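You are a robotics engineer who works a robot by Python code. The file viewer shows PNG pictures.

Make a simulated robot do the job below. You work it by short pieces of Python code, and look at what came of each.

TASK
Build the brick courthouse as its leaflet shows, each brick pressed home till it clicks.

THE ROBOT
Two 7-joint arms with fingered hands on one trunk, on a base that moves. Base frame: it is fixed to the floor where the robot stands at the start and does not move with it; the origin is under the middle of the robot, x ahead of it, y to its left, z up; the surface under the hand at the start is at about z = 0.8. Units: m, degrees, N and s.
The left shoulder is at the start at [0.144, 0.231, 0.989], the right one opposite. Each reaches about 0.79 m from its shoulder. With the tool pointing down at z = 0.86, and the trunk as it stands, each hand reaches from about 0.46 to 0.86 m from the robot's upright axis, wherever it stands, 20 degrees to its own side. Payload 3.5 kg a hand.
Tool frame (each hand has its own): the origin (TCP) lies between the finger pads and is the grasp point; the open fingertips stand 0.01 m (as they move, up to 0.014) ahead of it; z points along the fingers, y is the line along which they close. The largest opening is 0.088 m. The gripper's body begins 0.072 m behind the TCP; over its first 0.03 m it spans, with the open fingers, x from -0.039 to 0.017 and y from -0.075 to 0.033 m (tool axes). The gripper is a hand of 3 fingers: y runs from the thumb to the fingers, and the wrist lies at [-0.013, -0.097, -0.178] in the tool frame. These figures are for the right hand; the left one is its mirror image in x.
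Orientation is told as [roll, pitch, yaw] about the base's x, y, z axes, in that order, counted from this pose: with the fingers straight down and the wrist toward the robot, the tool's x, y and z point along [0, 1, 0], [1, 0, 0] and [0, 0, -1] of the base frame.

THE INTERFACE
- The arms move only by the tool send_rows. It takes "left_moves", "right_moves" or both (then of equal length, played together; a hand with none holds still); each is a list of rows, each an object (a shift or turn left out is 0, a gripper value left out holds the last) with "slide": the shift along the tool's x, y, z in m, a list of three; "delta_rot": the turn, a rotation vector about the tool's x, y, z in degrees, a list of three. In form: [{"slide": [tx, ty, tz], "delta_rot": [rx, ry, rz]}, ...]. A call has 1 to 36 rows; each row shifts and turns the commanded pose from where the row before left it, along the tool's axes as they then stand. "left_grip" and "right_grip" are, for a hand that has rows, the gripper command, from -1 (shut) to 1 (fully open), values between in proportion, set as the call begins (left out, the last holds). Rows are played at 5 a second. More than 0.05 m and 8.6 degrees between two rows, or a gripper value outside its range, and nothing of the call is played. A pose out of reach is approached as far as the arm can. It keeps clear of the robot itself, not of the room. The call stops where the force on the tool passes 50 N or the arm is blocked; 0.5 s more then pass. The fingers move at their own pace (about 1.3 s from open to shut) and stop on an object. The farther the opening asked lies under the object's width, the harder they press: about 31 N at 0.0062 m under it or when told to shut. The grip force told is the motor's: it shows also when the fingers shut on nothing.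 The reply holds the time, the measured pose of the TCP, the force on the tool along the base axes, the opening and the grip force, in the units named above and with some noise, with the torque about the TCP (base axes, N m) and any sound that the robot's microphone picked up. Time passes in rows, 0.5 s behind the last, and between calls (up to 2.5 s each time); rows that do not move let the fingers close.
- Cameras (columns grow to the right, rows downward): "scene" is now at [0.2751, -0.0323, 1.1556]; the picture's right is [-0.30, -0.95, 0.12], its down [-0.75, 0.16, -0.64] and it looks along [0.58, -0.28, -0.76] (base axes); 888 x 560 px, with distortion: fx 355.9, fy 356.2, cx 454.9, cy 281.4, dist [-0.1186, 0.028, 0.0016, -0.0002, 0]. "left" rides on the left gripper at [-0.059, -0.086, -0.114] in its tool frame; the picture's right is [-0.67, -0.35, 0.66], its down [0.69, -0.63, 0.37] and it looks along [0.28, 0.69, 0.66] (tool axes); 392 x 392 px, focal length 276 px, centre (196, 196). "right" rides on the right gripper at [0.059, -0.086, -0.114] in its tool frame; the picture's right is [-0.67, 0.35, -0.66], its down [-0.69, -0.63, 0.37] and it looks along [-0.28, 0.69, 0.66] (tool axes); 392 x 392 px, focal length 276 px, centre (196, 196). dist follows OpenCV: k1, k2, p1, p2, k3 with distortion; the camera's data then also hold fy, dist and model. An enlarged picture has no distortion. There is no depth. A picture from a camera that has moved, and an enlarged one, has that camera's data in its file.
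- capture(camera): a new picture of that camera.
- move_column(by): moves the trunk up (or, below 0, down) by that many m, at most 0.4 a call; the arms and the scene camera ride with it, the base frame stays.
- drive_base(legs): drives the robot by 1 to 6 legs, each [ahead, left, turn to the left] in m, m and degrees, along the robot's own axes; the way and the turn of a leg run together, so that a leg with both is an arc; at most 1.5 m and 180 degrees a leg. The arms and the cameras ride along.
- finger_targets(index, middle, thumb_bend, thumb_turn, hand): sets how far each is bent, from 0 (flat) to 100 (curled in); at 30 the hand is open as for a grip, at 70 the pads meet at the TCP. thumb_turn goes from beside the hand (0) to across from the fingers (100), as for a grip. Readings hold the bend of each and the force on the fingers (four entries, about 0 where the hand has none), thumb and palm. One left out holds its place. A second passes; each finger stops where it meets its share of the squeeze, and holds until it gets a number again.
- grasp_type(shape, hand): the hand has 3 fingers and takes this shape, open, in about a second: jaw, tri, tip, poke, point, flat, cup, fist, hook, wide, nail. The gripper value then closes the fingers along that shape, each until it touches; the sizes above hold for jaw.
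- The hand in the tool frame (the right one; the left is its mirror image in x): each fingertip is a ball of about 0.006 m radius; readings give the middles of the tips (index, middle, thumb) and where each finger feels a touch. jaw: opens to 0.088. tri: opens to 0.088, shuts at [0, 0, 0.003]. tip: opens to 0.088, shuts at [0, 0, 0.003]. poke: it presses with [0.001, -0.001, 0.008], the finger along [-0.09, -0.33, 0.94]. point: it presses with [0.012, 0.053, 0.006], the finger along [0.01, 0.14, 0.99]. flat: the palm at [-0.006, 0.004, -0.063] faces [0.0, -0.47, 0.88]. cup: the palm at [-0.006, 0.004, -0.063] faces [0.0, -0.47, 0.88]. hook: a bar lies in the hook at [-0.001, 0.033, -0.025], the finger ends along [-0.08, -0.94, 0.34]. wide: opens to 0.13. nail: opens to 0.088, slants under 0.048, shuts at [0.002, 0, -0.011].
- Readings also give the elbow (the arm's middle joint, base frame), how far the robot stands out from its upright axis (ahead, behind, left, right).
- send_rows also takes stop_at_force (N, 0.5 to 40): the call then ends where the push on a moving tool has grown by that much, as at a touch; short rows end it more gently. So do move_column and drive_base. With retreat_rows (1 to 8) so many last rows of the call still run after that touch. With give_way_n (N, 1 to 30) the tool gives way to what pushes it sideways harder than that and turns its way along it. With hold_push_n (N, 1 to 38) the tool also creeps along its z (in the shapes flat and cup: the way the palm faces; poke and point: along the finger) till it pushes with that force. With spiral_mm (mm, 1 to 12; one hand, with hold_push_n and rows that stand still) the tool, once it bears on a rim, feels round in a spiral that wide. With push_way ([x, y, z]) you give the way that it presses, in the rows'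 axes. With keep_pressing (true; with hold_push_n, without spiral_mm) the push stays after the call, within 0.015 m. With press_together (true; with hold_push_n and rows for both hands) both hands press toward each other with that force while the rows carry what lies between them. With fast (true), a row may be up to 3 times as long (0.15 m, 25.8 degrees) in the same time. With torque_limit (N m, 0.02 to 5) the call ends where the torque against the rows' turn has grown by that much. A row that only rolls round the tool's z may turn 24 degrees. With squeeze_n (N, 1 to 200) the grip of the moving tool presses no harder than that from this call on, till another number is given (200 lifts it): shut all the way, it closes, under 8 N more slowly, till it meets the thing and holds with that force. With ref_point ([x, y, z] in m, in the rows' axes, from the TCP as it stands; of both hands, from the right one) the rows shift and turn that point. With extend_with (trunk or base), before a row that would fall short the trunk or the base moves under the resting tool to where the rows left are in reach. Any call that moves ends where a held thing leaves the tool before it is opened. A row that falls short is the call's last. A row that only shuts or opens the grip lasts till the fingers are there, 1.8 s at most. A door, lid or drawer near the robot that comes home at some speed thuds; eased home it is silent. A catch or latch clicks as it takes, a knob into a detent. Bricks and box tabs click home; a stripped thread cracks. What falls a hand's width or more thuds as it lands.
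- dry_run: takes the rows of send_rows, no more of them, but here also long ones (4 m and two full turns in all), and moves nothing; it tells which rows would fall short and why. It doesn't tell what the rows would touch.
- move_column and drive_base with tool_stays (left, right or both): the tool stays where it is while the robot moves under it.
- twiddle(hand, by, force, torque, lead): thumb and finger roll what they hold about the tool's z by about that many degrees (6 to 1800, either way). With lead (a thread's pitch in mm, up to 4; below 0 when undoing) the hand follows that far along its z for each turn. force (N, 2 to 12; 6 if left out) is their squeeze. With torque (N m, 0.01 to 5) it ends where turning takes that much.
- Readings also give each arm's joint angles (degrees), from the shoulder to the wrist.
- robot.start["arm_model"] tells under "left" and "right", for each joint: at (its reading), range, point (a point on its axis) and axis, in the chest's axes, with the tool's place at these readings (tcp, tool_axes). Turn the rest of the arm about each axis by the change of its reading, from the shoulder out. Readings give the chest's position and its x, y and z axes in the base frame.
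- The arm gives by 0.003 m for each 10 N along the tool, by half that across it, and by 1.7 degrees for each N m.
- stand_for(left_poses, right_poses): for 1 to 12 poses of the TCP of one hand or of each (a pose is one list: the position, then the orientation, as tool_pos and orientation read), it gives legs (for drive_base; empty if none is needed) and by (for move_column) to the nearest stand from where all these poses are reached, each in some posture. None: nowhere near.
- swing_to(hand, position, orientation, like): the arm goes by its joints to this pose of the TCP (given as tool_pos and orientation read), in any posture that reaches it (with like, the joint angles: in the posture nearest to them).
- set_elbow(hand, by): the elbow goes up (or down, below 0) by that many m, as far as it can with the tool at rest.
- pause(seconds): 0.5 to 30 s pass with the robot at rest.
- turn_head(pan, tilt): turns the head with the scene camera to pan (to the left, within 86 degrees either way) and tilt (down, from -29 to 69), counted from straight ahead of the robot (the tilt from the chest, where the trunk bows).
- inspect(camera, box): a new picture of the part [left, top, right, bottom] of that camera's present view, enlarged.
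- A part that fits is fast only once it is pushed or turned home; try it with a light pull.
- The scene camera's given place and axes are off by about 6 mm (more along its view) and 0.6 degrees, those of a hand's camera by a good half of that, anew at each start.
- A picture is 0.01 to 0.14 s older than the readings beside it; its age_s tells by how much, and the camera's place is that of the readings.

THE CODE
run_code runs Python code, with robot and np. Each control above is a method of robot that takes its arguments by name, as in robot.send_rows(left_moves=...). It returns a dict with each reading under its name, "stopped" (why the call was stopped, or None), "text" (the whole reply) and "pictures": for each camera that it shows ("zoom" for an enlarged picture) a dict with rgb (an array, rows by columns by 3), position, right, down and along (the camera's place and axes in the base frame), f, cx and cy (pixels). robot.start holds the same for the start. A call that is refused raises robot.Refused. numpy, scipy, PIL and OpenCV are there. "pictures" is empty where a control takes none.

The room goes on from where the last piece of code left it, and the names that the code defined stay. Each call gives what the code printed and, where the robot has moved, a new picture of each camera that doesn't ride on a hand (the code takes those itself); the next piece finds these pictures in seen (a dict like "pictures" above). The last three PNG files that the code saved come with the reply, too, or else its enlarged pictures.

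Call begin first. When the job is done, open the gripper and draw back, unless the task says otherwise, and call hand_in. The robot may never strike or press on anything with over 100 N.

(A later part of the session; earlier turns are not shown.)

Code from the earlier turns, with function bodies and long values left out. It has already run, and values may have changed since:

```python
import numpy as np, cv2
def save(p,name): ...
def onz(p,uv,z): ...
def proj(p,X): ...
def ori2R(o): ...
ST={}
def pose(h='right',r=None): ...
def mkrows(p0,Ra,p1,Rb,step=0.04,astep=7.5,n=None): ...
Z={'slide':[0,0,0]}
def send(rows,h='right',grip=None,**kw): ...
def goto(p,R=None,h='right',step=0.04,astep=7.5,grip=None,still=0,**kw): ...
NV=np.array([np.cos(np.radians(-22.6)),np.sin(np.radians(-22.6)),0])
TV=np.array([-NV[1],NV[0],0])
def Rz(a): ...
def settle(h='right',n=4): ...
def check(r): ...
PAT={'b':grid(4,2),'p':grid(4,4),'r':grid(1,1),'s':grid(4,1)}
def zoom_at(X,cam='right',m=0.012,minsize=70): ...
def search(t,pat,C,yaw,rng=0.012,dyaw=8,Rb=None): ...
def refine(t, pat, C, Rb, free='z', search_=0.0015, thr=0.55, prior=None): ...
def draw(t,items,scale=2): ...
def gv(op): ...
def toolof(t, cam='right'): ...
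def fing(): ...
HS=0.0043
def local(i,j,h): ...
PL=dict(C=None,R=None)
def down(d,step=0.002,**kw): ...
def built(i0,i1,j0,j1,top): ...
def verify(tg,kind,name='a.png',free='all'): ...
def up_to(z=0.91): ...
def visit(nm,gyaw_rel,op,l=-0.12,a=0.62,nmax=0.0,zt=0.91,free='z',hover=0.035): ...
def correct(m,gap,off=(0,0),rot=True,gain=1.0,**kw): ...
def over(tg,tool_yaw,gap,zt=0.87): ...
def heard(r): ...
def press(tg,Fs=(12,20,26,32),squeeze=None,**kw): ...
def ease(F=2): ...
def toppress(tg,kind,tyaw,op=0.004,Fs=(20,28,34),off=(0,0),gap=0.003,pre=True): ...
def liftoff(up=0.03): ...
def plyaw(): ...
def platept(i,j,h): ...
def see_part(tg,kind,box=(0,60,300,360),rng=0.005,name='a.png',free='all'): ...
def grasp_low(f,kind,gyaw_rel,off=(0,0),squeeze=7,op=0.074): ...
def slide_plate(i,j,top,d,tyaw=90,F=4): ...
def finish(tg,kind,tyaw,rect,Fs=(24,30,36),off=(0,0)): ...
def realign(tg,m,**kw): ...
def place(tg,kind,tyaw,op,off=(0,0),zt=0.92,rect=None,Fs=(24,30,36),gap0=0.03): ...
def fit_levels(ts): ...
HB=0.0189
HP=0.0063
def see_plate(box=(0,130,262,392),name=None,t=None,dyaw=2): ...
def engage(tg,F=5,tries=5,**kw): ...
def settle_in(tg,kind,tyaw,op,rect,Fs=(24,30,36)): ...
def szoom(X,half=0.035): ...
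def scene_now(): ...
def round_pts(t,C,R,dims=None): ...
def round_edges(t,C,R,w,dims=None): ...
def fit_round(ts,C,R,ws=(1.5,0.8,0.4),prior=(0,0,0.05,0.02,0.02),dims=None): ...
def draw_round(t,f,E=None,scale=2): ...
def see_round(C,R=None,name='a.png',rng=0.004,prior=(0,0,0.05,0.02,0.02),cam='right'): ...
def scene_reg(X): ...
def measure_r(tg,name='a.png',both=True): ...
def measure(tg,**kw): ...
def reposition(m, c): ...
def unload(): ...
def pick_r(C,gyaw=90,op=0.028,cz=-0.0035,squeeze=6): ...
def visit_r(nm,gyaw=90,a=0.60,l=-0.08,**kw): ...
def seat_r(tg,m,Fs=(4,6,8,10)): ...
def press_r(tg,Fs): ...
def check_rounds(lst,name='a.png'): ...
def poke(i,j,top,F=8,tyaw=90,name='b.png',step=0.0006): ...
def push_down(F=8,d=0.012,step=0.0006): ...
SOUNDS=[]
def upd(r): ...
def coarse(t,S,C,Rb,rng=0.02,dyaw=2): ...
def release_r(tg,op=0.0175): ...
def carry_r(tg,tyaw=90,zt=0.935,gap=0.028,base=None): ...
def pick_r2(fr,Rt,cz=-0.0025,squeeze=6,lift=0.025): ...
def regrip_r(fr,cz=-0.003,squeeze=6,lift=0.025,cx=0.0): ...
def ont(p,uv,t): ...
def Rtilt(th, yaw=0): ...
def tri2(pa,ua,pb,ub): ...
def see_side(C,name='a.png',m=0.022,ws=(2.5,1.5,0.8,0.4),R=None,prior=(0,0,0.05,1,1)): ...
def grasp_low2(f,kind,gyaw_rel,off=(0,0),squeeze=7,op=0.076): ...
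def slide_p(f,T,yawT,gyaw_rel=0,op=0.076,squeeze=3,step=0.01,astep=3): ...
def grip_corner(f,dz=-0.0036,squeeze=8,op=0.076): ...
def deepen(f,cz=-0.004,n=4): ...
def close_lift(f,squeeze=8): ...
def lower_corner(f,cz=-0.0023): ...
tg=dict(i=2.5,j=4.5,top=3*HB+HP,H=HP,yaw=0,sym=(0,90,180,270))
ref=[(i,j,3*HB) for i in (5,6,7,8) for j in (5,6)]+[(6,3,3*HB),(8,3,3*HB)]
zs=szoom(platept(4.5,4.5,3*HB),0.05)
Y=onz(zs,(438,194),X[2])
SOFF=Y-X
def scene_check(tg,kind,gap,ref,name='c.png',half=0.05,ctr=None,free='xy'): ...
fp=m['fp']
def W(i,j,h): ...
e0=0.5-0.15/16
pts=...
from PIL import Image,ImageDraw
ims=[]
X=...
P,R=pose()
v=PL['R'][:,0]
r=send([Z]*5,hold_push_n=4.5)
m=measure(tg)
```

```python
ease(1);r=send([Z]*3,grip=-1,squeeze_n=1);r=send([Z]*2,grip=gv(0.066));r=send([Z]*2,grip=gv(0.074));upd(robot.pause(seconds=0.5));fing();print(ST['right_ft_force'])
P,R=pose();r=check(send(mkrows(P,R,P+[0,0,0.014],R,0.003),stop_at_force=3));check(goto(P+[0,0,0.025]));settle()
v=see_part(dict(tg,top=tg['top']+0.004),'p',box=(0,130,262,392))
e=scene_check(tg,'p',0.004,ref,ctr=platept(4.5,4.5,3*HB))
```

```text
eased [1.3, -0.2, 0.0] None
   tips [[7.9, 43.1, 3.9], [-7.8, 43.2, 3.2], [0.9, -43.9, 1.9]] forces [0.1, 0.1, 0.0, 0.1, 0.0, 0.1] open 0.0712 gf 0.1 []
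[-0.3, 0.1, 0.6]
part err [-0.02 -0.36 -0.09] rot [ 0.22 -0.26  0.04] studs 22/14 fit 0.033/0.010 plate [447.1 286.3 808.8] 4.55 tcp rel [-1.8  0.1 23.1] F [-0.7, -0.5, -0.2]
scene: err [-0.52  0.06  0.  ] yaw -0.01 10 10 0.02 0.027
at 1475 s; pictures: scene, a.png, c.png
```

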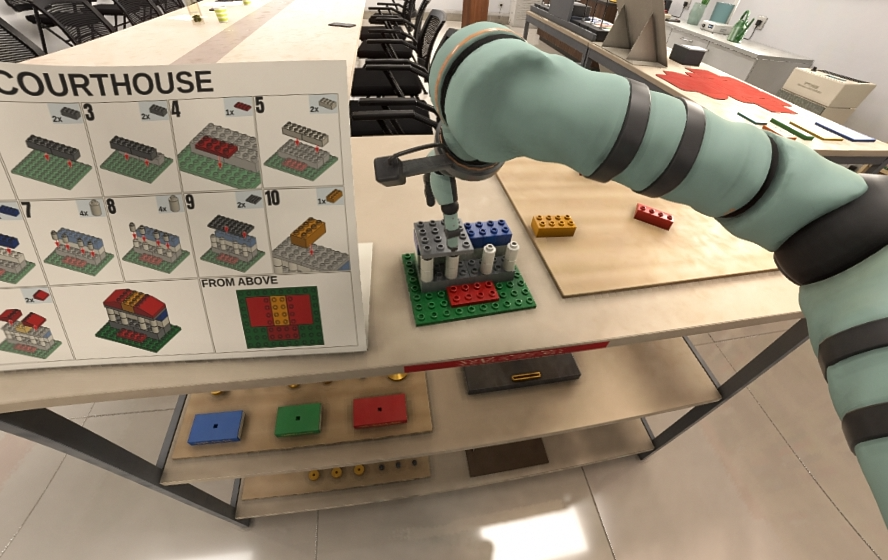

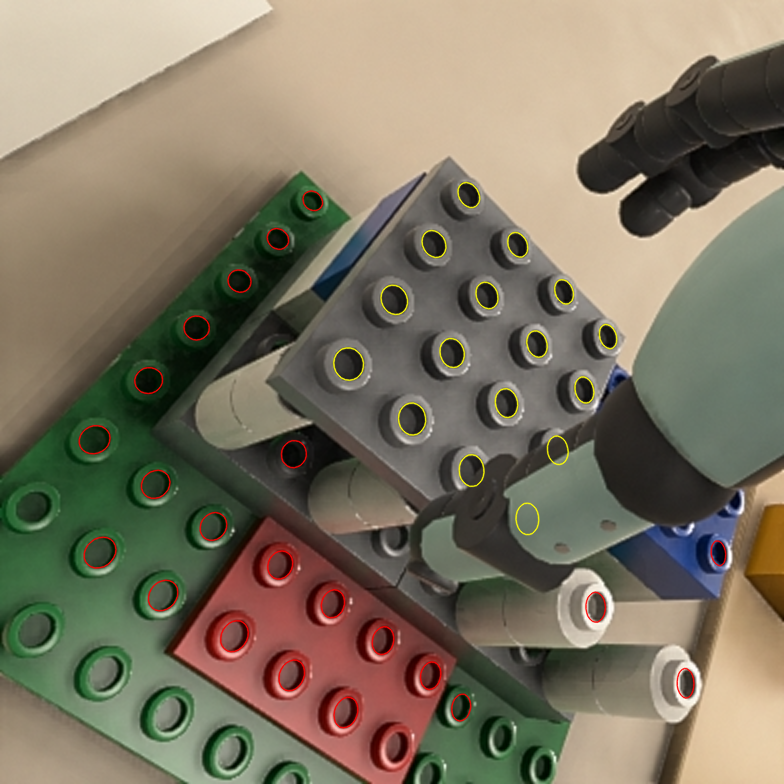

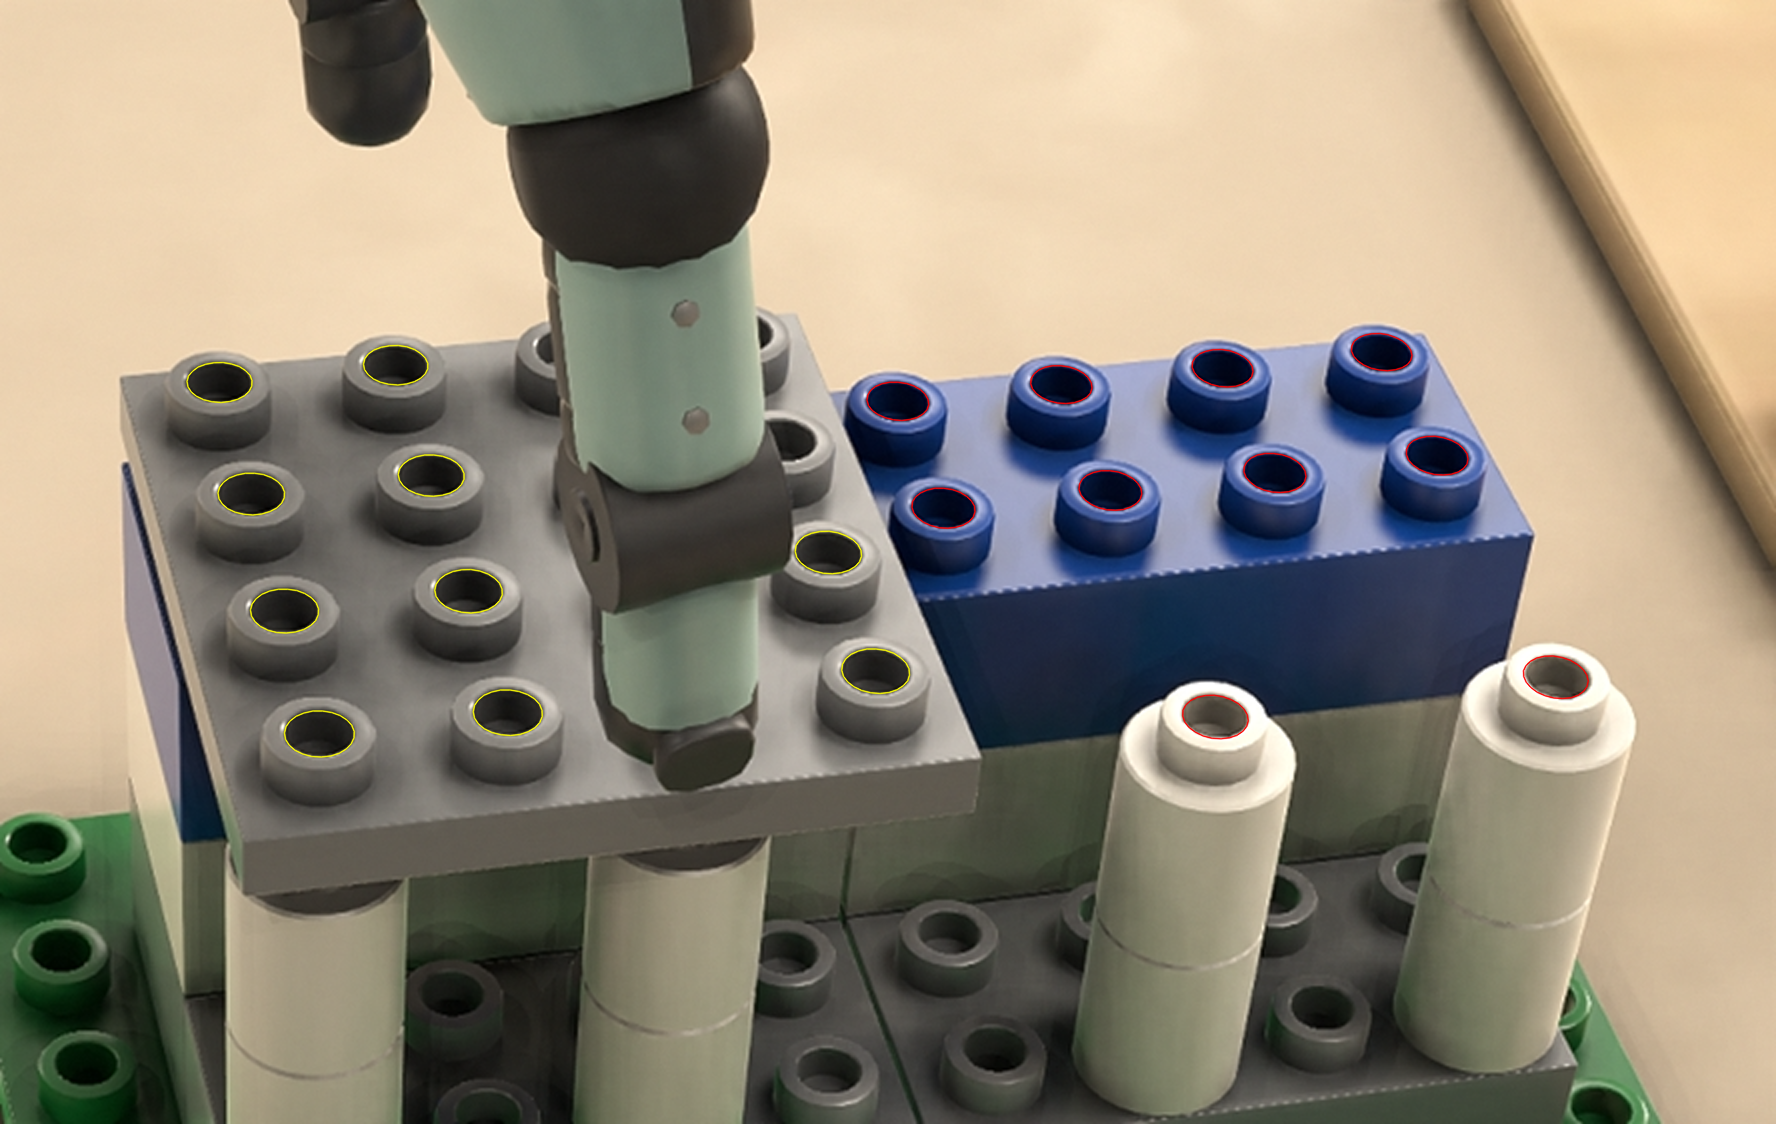

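```python
def touch_top(i,j,top,tyaw,op=0.004,pre=True,gap=0.004):
    T=platept(i,j,top+gap);Rt=ori2R([0,0,plyaw()+tyaw])
    if pre:
        P,R=pose()
        if P[2]<T[2]+0.02: check(goto([P[0],P[1],T[2]+0.022],step=0.006))
        check(goto(T+[0,0,0.022],Rt,grip=gv(op),still=3,squeeze_n=200));settle()
    fp=see_plate();P,R=toolof(fp['t']);T=fp['C']+fp['R']@local(i,j,top+gap)
    check(send(mkrows(P,R,T+[0,0,0.0145]-R[:,1]*0.0015,R,0.005)));settle()
    r=down(0.016,0.001,stop_at_force=2.5);print('touch at',round((pose()[0][2]-T[2])*1000,1),r['right_ft_force'],r['stopped'] is not None);fing()
def press_watch(tg,kind,Fs,n=6,stop=True):
    hs=[]
    for F in Fs:
        r=send([Z]*n,hold_push_n=F);h=heard(r);print('press',F,r['right_mean force'],r['stopped'],'HEARD',h,ST['right_finger forces'])
        try: v=see_part(dict(tg,top=tg['top']+0.002),kind,box=(0,130,262,392));print('   gap',round(v['e'][2]*1000+2,2))
        except Exception as ex: print('no fit',ex);v=None
        if h: hs.append(h)
        if 'pop' in str(h) or (stop and 'click' in str(h)): break
        if v is not None and np.abs(v['er']).max()>2.5: print('tilted');break
    return hs
touch_top(2.5,4.9,tg['top'],0)
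hs=press_watch(tg,'p',(8,14))
```

```text
touch at 11.4 [0.3, -0.1, -0.3] True
   tips [[6.8, 8.3, 2.0], [-8.1, 8.3, 3.3], [-0.5, -9.3, 2.0]] forces [0.0, 0.4, 0.0, 0.0, 0.0, 0.0] open 0.0057 gf 0.1 ['right_touch: [-, [-0.01, 0.0065, 0.0094], -]']
press 8 [1.13, -0.92, 6.19] None HEARD None [1.5, 6.8, 0.0, 0.1, 0.5, 0.0]
part err [-0.22 -0.38  1.81] rot [ 0.61 -0.19  0.08] studs 20/12 fit 0.052/0.011 plate [445.5 286.  809.1] 4.87 tcp rel [ 5.1 -0.8 11.5] F [-0.1, -1.6, 8.1]
   gap 3.81
press 14 [-1.79, -0.94, 13.44] None HEARD None [0.1, 13.9, 0.1, 0.1, 0.5, 0.0]
part err [-0.08 -0.63  0.99] rot [2.44 0.15 0.1 ] studs 21/12 fit 0.050/0.017 plate [443.8 285.2 809. ] 4.91 tcp rel [ 4.9 -0.9 11.4] F [-3.5, 0.2, 13.9]
   gap 2.99
at 1484 s; pictures: scene, a.png
```

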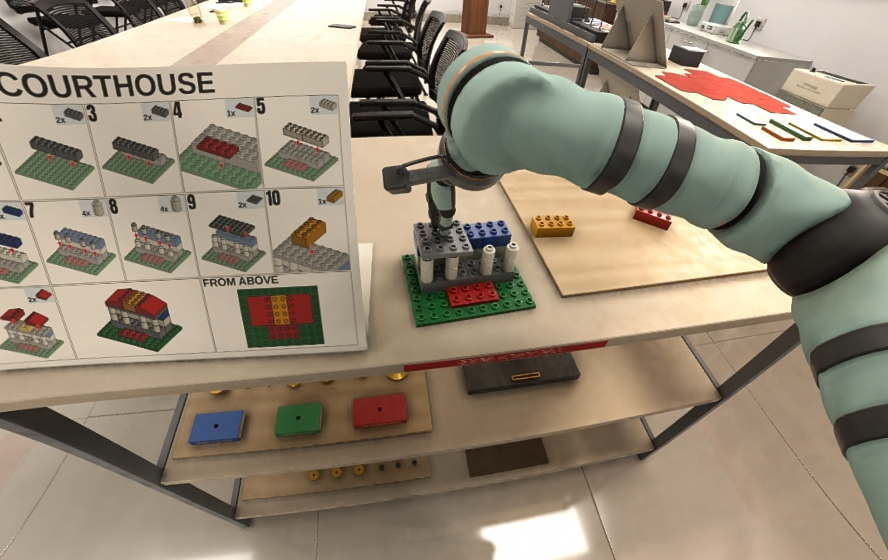

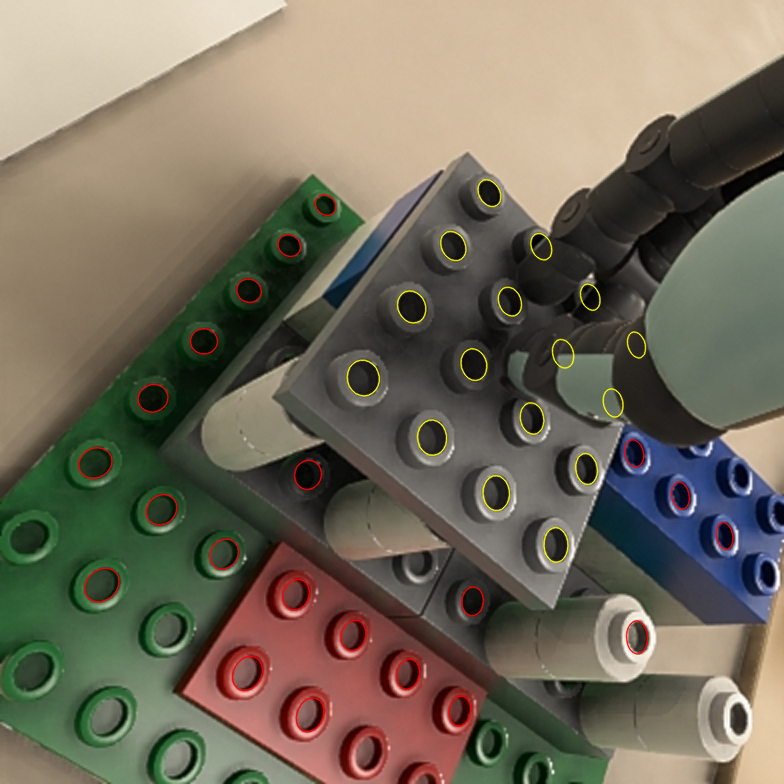

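```python
print(ST['right_moment'],ST['right_ft_force'])
ease(2);P,R=pose();r=send(mkrows(P,R,P+[0,0,0.008],R,0.002));settle();fing()
v=see_part(dict(tg,top=tg['top']+0.003),'p',box=(0,130,262,392))
zs=szoom(platept(3.5,4,2.6*HB),0.045);save(zs,'c.png');print(SOUNDS[-3:])
```

```text
[-0.07, 0.04, -0.08] [-3.5, 0.2, 13.9]
eased [0.3, -0.3, 0.8] None
   tips [[7.8, 8.0, 2.8], [-7.9, 7.9, 2.9], [-0.5, -9.0, 2.5]] forces [0.0, 0.1, 0.0, 0.1, 0.1, 0.0] open 0.0045 gf 0.2 []
part err [ 0.14 -0.8  -0.42] rot [2.47 0.25 0.03] studs 25/11 fit 0.081/0.011 plate [449.1 286.3 809.4] 5.42 tcp rel [ 1.7 -0.1 19.5] F [-0.6, -0.6, -0.2]
[(1042.2, 'click'), (1108.4, 'click'), (1298.0, 'click')]
at 1487 s; pictures: scene, a.png, c.png
```

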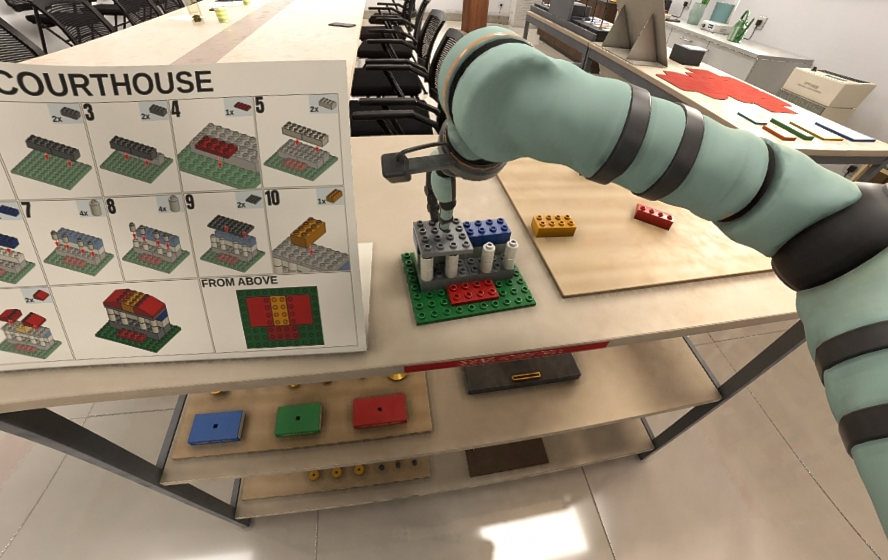

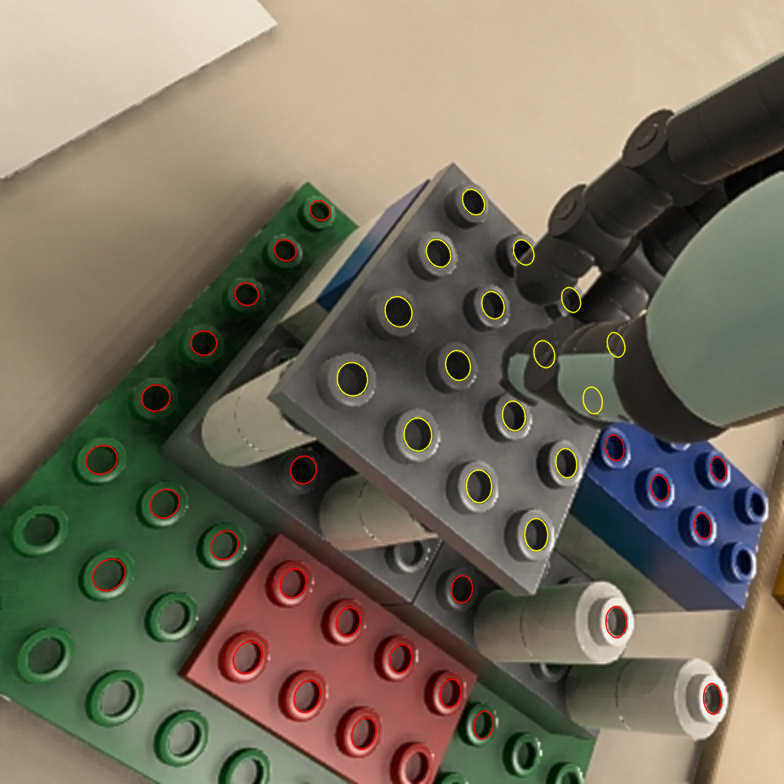

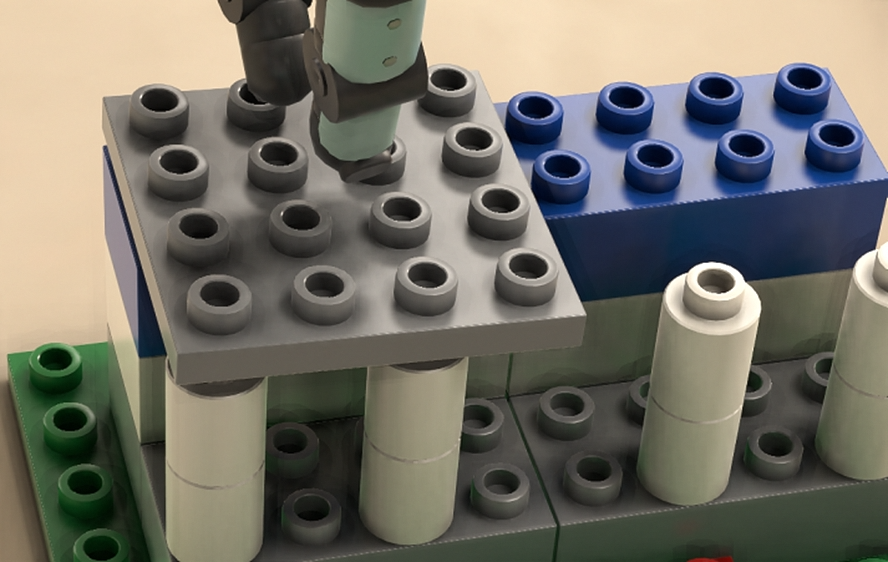

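```python
touch_top(1.6,4.55,tg['top'],0,gap=0.0033)
for F in (6,8,10,12):
    r=send([Z]*5,hold_push_n=F);h=heard(r);print('press',F,r['right_mean force'],ST['right_moment'],'HEARD',h,ST['right_finger forces'])
    v=see_part(dict(tg,top=tg['top']+0.002),'p',box=(0,130,262,392));print('   gap',round(v['e'][2]*1000+2,2))
    if h or v['er'][0]<0.9 or abs(v['er'][1])>1.8: break
```

```text
touch at 10.4 [0.7, 1.4, 3.0] True
   tips [[7.5, 7.0, 2.8], [-7.9, 7.9, 2.9], [-0.5, -9.0, 2.5]] forces [1.6, 0.0, 0.0, 0.1, 0.0, 0.0] open 0.0036 gf 0.2 ['right_touch: [[0.0097, 0.0086, 0.0105], -, -]']
press 6 [0.08, 0.83, 5.18] [0.02, 0.02, 0.01] HEARD None [2.2, 0.1, 0.0, 0.0, 3.3, 0.0]
part err [-0.67  0.15  1.61] rot [2.2  0.07 0.24] studs 22/8 fit 0.042/0.028 plate [448.4 285.4 808.7] 5.45 tcp rel [-1.2 14.9 13.9] F [-0.7, 1.2, 4.5]
   gap 3.61
press 8 [0.25, -0.69, 7.91] [0.07, -0.11, -0.03] HEARD None [8.6, 0.0, 0.0, 0.1, 0.0, 0.0]
part err [-0.38 -0.21  1.2 ] rot [2.26 0.36 0.23] studs 23/8 fit 0.059/0.026 plate [448.  286.4 809. ] 5.39 tcp rel [-1.1 13.9 14.2] F [0.7, -1.1, 9.2]
   gap 3.2
press 10 [0.59, -0.5, 9.65] [0.07, -0.1, 0.0] HEARD None [7.5, 0.0, 0.0, 0.1, 1.2, 0.1]
part err [-0.54 -0.05  1.43] rot [1.78 0.22 0.26] studs 21/8 fit 0.045/0.023 plate [447.9 286.4 808.6] 5.39 tcp rel [-1.3 14.  14.2] F [1.6, 0.1, 9.3]
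   gap 3.43
press 12 [-0.13, 0.13, 10.4] [0.07, -0.06, -0.02] HEARD None [8.2, 0.1, 0.0, 0.0, 2.6, 0.1]
part err [-0.5   0.18  1.12] rot [0.64 0.52 0.32] studs 23/8 fit 0.053/0.021 plate [448.3 286.9 809.1] 5.44 tcp rel [-1.1 14.7 13.2] F [1.1, -0.3, 10.8]
   gap 3.12
at 1498 s; pictures: scene, a.png
```

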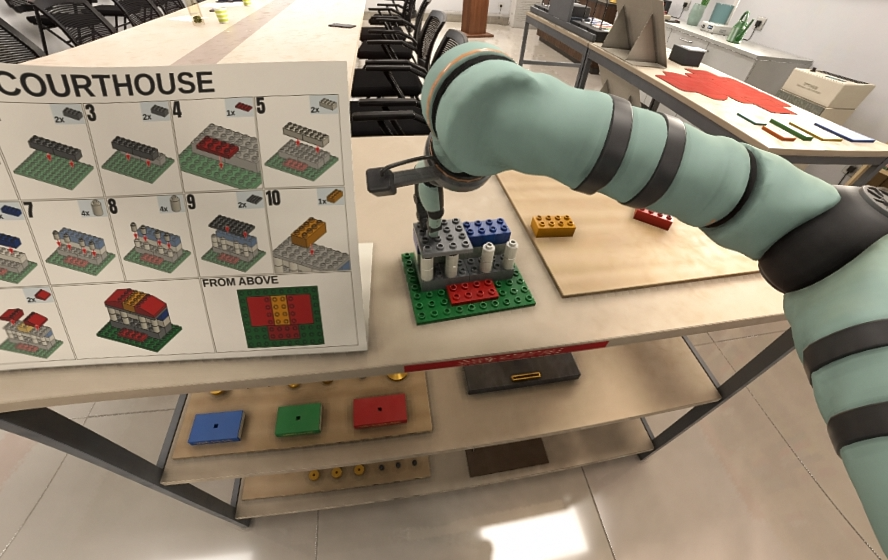

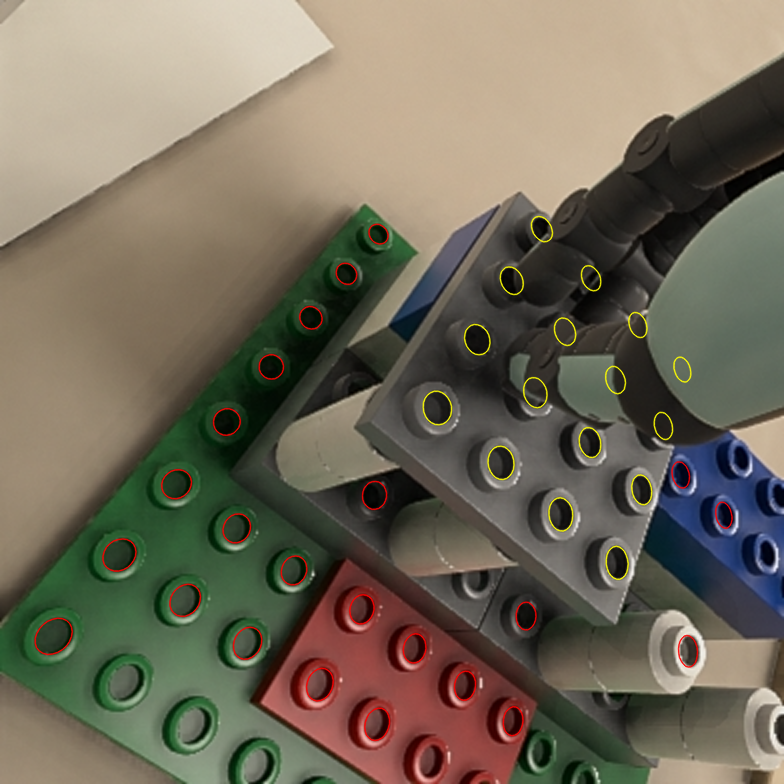

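```python
ease(2);P,R=pose();r=send(mkrows(P,R,P+[0,0,0.008],R,0.002));settle()
touch_top(2.5,4.55,tg['top'],0,gap=0.0025)
def press_watch(tg,kind,Fs,n=6,stop=True,tl=2.2):
    hs=[]
    for F in Fs:
        r=send([Z]*n,hold_push_n=F);h=heard(r);print('press',F,r['right_mean force'],ST['right_moment'],r['stopped'],'HEARD',h,ST['right_finger forces'])
        try: v=see_part(dict(tg,top=tg['top']+0.002),kind,box=(0,130,262,392));print('   gap',round(v['e'][2]*1000+2,2))
        except Exception as ex: print('no fit',ex);v=None
        if h: hs.append(h)
        if 'pop' in str(h) or (stop and 'click' in str(h)): break
        if v is not None and np.abs(v['er']).max()>tl: print('tilted');break
    return hs
hs=press_watch(tg,'p',(10,15,19,23,27,31))
```

```text
eased [-0.7, -1.2, 1.5] None
touch at 12.1 [1.0, -0.1, 2.1] True
   tips [[7.5, 8.7, 3.7], [-7.9, 7.9, 2.9], [0.9, -9.0, 1.6]] forces [1.7, 0.1, 0.0, 0.0, 0.0, 0.1] open 0.0063 gf 0.0 ['right_touch: [[0.0069, 0.0082, 0.0104], -, -]']
press 10 [0.58, 0.06, 9.52] [0.01, -0.08, 0.0] None HEARD None [8.5, 1.7, 0.0, 0.1, 0.4, 0.0]
part err [-0.25 -0.09  0.8 ] rot [0.18 0.2  0.02] studs 25/9 fit 0.059/0.015 plate [449.4 285.6 809.7] 5.44 tcp rel [-0.2  1.2 13.1] F [0.8, 0.3, 10.5]
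   gap 2.8
press 15 [0.02, 0.34, 13.68] [0.05, -0.09, -0.02] None HEARD None [11.4, 2.8, 0.0, 0.1, 2.6, 0.0]
part err [-0.31  0.03  0.89] rot [0.1  0.15 0.04] studs 22/10 fit 0.033/0.025 plate [447.9 286.3 809.8] 5.37 tcp rel [-0.3  1.3 12.9] F [0.9, 1.5, 17.0]
   gap 2.89
press 19 [1.98, 0.28, 18.58] [0.05, -0.21, 0.02] None HEARD None [15.1, 2.8, 0.0, 0.0, 0.1, 0.0]
part err [-0.07 -0.39  0.57] rot [0.79 0.54 0.11] studs 24/10 fit 0.040/0.015 plate [448.1 285.9 808.7] 5.38 tcp rel [ 0.8  0.8 12.9] F [2.0, 1.1, 17.5]
   gap 2.57
press 23 [2.24, -0.14, 21.02] [-0.05, -0.15, 0.04] None HEARD None [12.9, 8.6, 0.0, 0.0, 2.0, 0.1]
part err [-0.45 -0.14 -0.76] rot [ 0.39 -0.49  0.01] studs 24/11 fit 0.047/0.019 plate [447.6 285.4 809.4] 5.34 tcp rel [ 0.   1.4 11.7] F [2.5, -0.7, 23.6]
   gap 1.24
   *** SOUND 1514.4 click
press 27 [3.41, -0.36, 26.08] [-0.08, -0.17, 0.04] None HEARD click [14.1, 10.5, 0.0, 0.0, 3.2, 0.0]
part err [-0.42  0.01 -0.97] rot [ 0.12 -0.48  0.05] studs 24/10 fit 0.036/0.014 plate [448.4 285.7 808.4] 5.30 tcp rel [-0.2  1.2 11.3] F [2.7, -1.0, 28.2]
   gap 1.03
at 1514 s; pictures: scene, a.png
```

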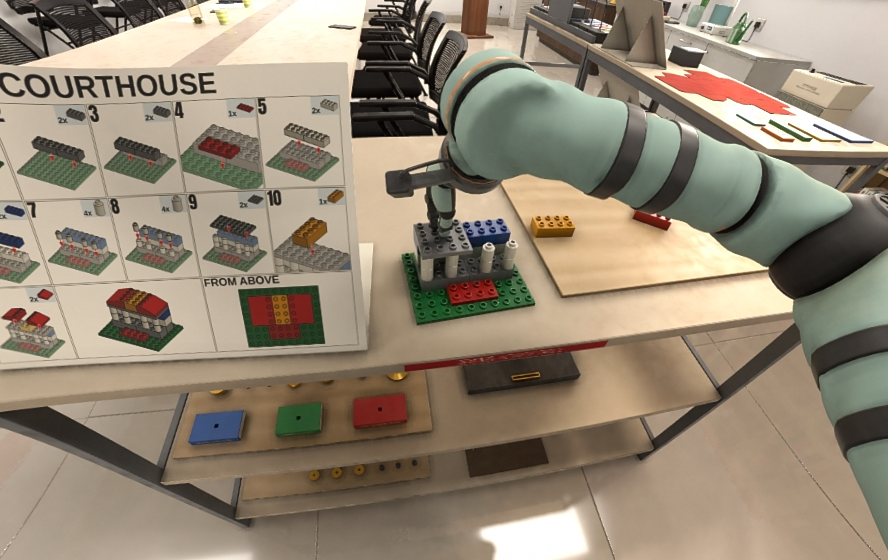

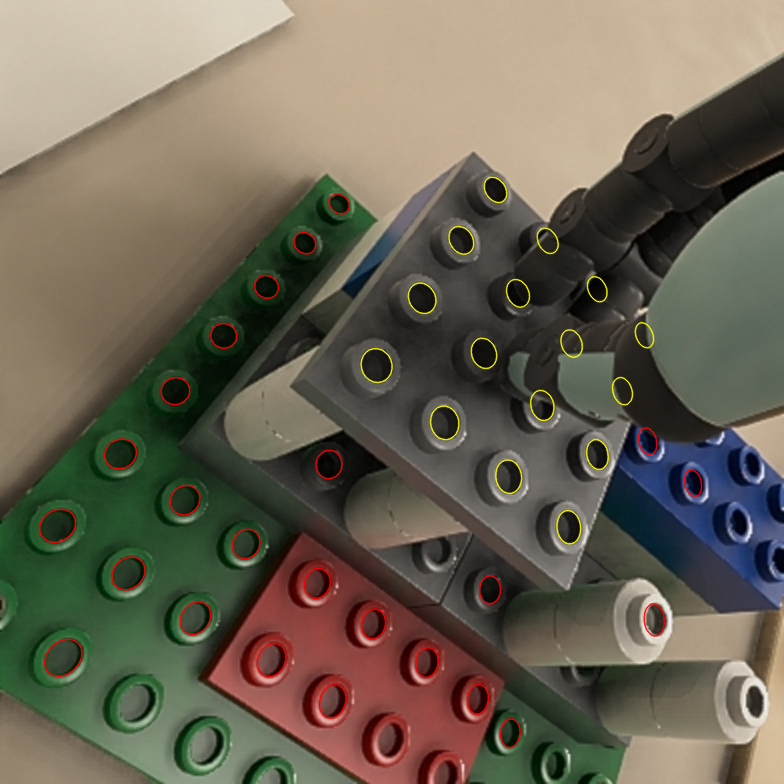

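```python
hs=press_watch(tg,'p',(32,36),stop=False)
```

```text
press 32 [1.53, 0.54, 30.94] [-0.1, -0.08, -0.02] None HEARD None [13.3, 11.5, 0.0, 0.0, 8.4, 0.1]
part err [-0.34  0.03 -1.04] rot [-0.2 -0.4 -0. ] studs 24/10 fit 0.054/0.019 plate [448.4 285.5 808.4] 5.28 tcp rel [-0.5  1.5 11.1] F [-0.1, 0.5, 33.9]
   gap 0.96
press 36 [1.45, -0.11, 35.36] [-0.08, -0.22, 0.03] None HEARD None [19.6, 10.8, 0.1, 0.0, 4.9, 0.0]
part err [-0.38 -0.01 -1.  ] rot [-0.14 -0.45  0.03] studs 23/10 fit 0.046/0.017 plate [448.4 285.7 808.4] 5.30 tcp rel [-0.6  0.9 10.9] F [0.7, 0.5, 34.8]
   gap 1.0
at 1518 s; pictures: scene, a.png
```

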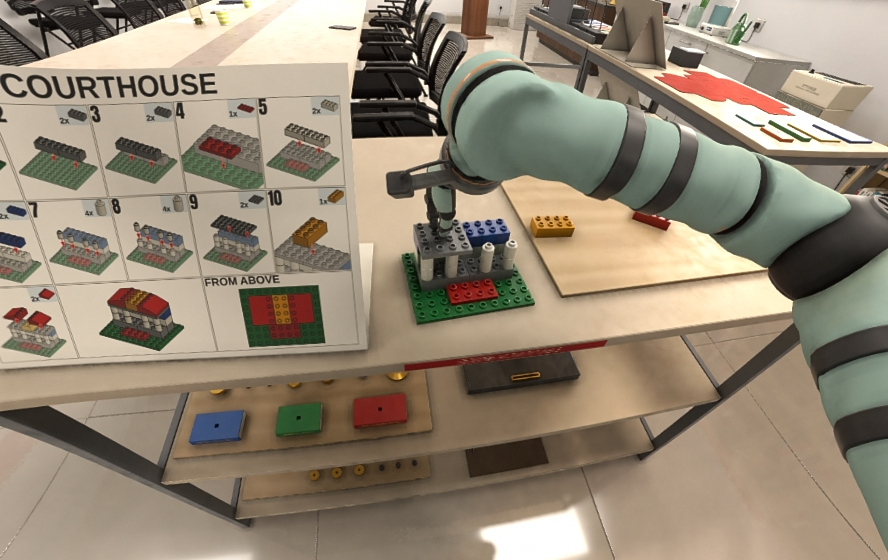

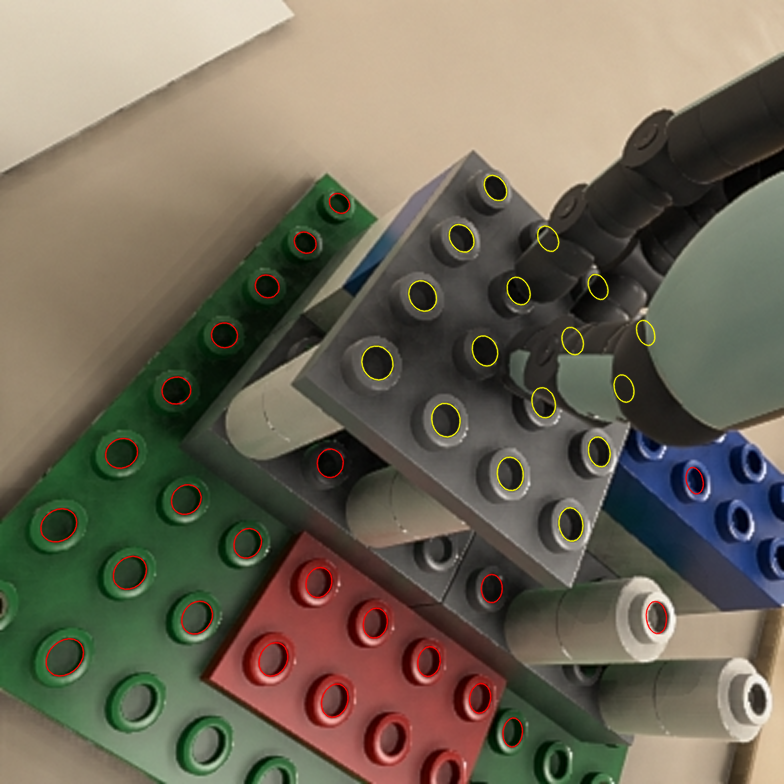

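```python
def unpress():
    for F in (12,3):
        r=send([Z]*4,hold_push_n=F)
    print('eased',r['right_ft_force'])
    P,R=pose();r=send(mkrows(P,R,P+[0,0,0.006],R,0.002)+mkrows(P,R,P+[0,0,0.02],R,0.007),grip=gv(0.004));r=send([Z]*2,grip=gv(0.06));settle()
unpress()
v=verify(tg,'p');fp=v['fp']
ims=[]
for ctr in (W(1-e0,6,3*HB),W(1-e0,3-e0,3*HB)):
    t=zoom_at(np.array([ctr]),'right',m=0.016,minsize=66);ims.append(np.array(Image.fromarray(t['rgb']).resize((784,784),Image.BICUBIC)))
Image.fromarray(np.hstack(ims)).save('b.png')
zs=szoom(platept(3,4,2.6*HB),0.04);save(zs,'c.png');print(SOUNDS[-3:])
```

```text
eased [-0.8, 0.7, 2.7]
seat err [ 0.23 -0.44  0.24] rot [ 0.3  -0.16  0.11] studs 23/13 fit 0.071/0.011 plate [449.1 285.2 808.6] 5.41
[(1108.4, 'click'), (1298.0, 'click'), (1514.4, 'click')]
at 1524 s; pictures: scene, a.png, b.png, c.png
```

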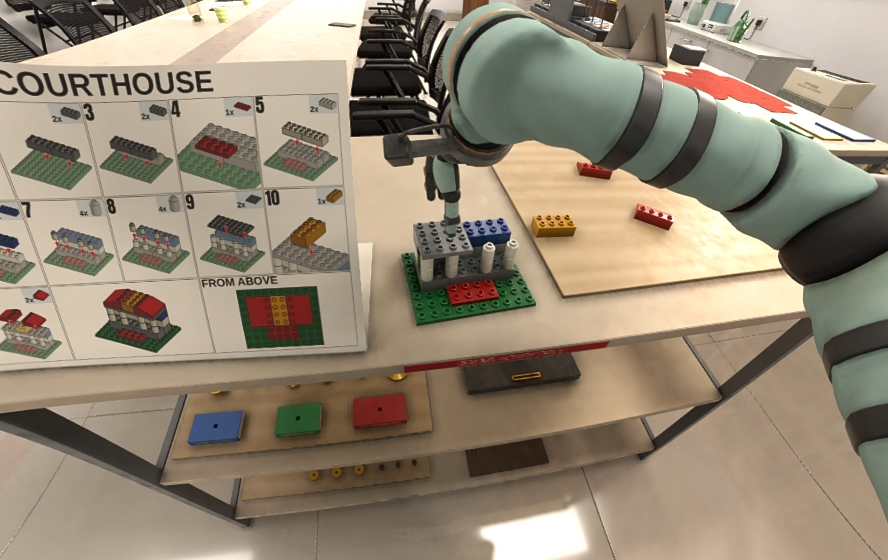

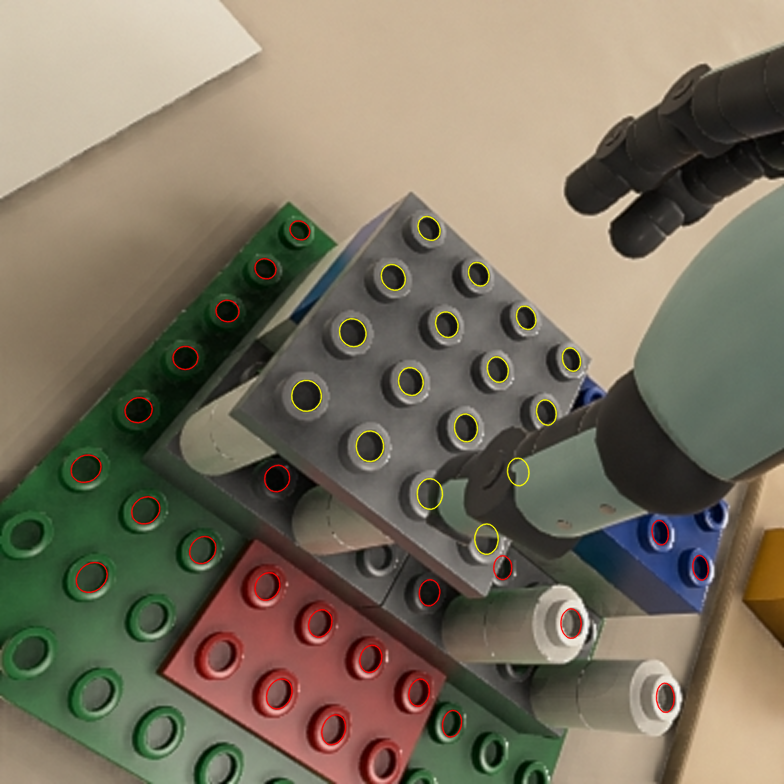

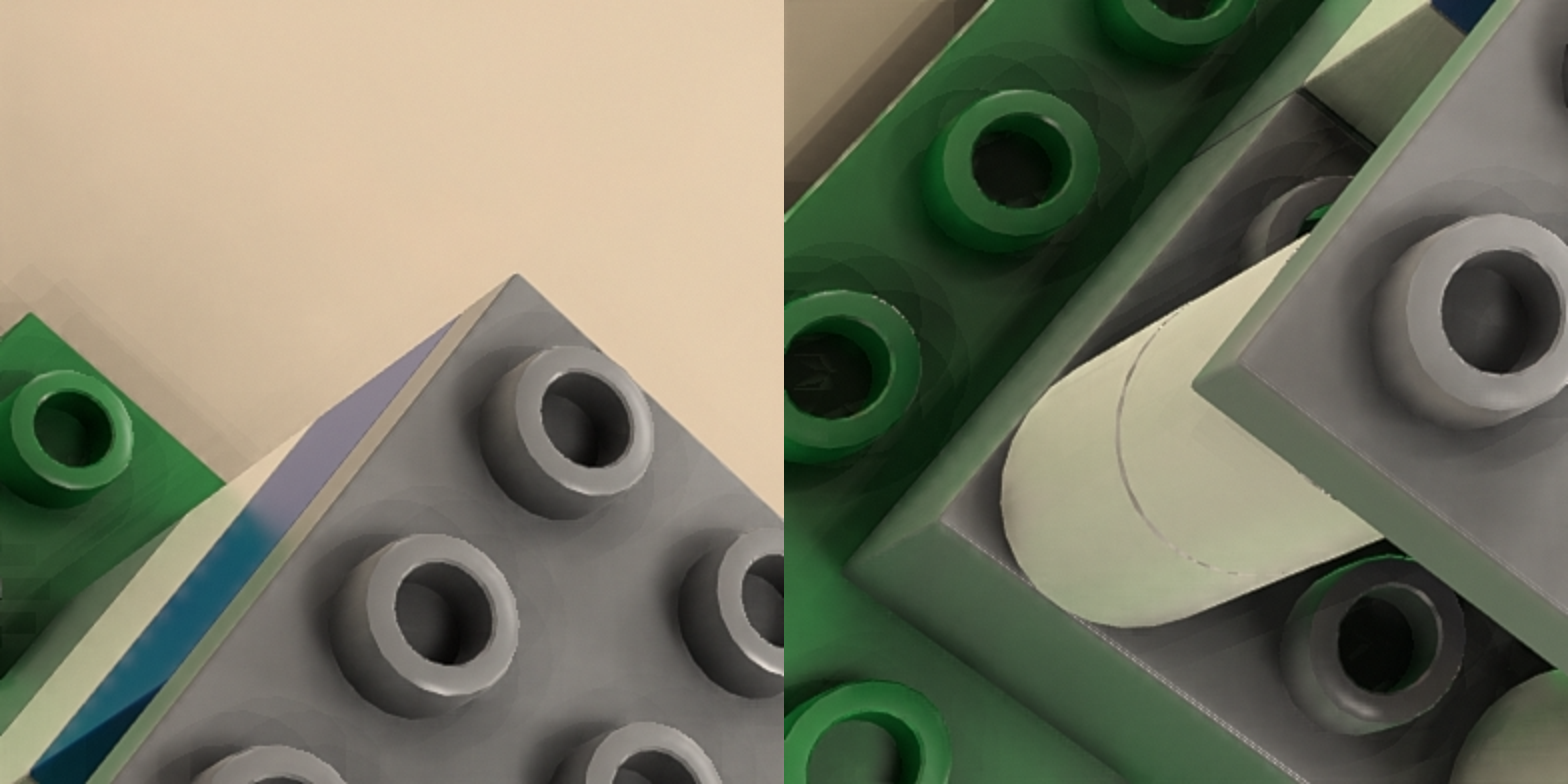

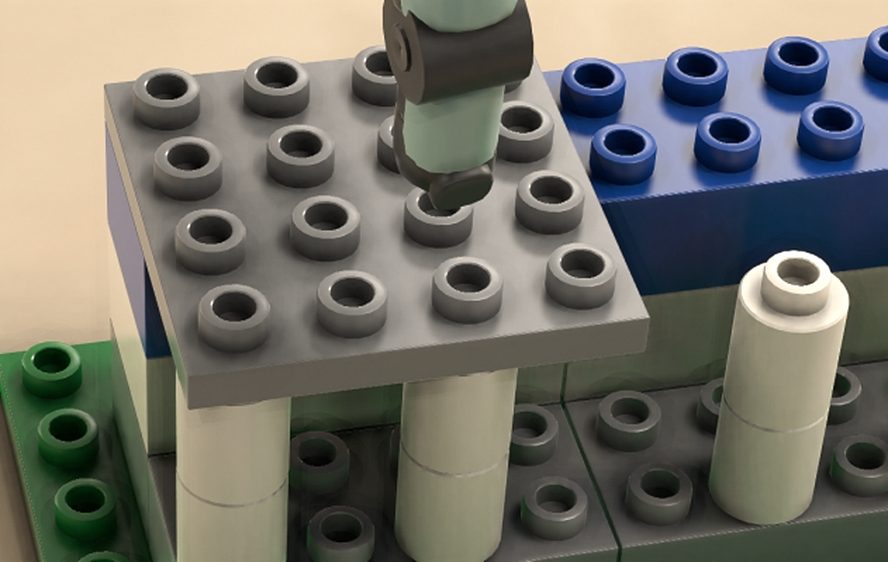

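```python
built(1,4,3,6,tg['top'])
touch_top(2.0,3.6,tg['top'],0,gap=0.0003)
for F in (10,18):
    r=send([Z]*6,hold_push_n=F);print('press',F,r['right_mean force'],ST['right_moment'],'HEARD',heard(r),ST['right_finger forces'])
unpress();v=verify(tg,'p');print(SOUNDS[-3:])
```

```text
touch at 13.3 [0.4, 1.2, 0.1] True
   tips [[7.0, 7.8, 3.7], [-7.5, 6.4, 2.7], [0.3, -8.5, 1.8]] forces [0.0, 0.0, 0.1, 0.1, 0.1, 0.0] open 0.0051 gf 0.0 []
press 10 [-1.02, 0.23, 9.68] [0.07, 0.1, 0.0] HEARD None [0.1, 0.1, 0.0, 0.0, 10.4, 0.0]
press 18 [-1.79, 0.26, 17.0] [0.12, 0.18, 0.02] HEARD None [0.0, 0.0, 0.1, 0.0, 18.9, 0.0]
eased [-1.0, -0.3, 1.5]
seat err [ 0.1  -0.02  0.01] rot [-0.35 -0.37  0.02] studs 44/13 fit 0.077/0.007 plate [449.1 286.3 808.9] 5.42
[(1108.4, 'click'), (1298.0, 'click'), (1514.4, 'click')]
at 1539 s; pictures: scene, a.png
```

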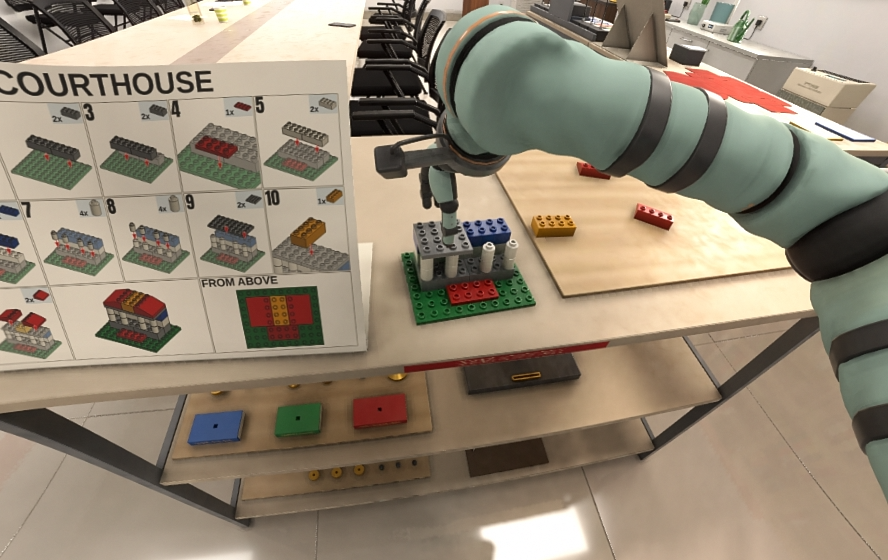

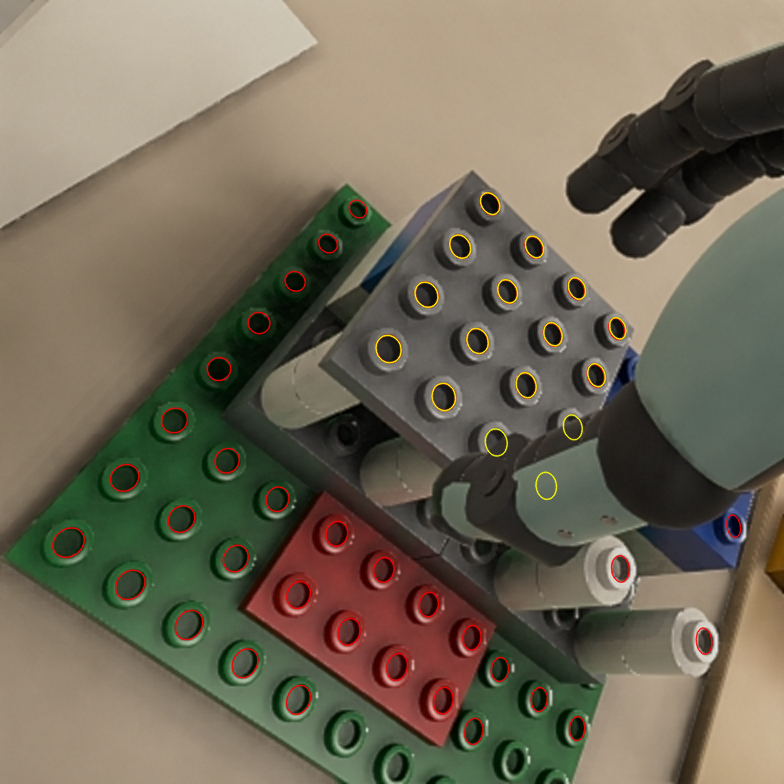

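```python
up_to(0.95)
f=visit('P1',0,0.078,l=-0.08,a=0.62,nmax=0.006,zt=0.95,hover=0.018)
```

```text
base n,t [ 0.0074 -0.0589] -23.7 None
[113.2, 29.5, -71.2, 50.4, 85.8, -97.5, 99.4]
part [ 775.4 -149.   815.1] yaw -26.79 n 13 err 0.018 0.08 score 10.09
at 1546 s; pictures: scene, a.png
```

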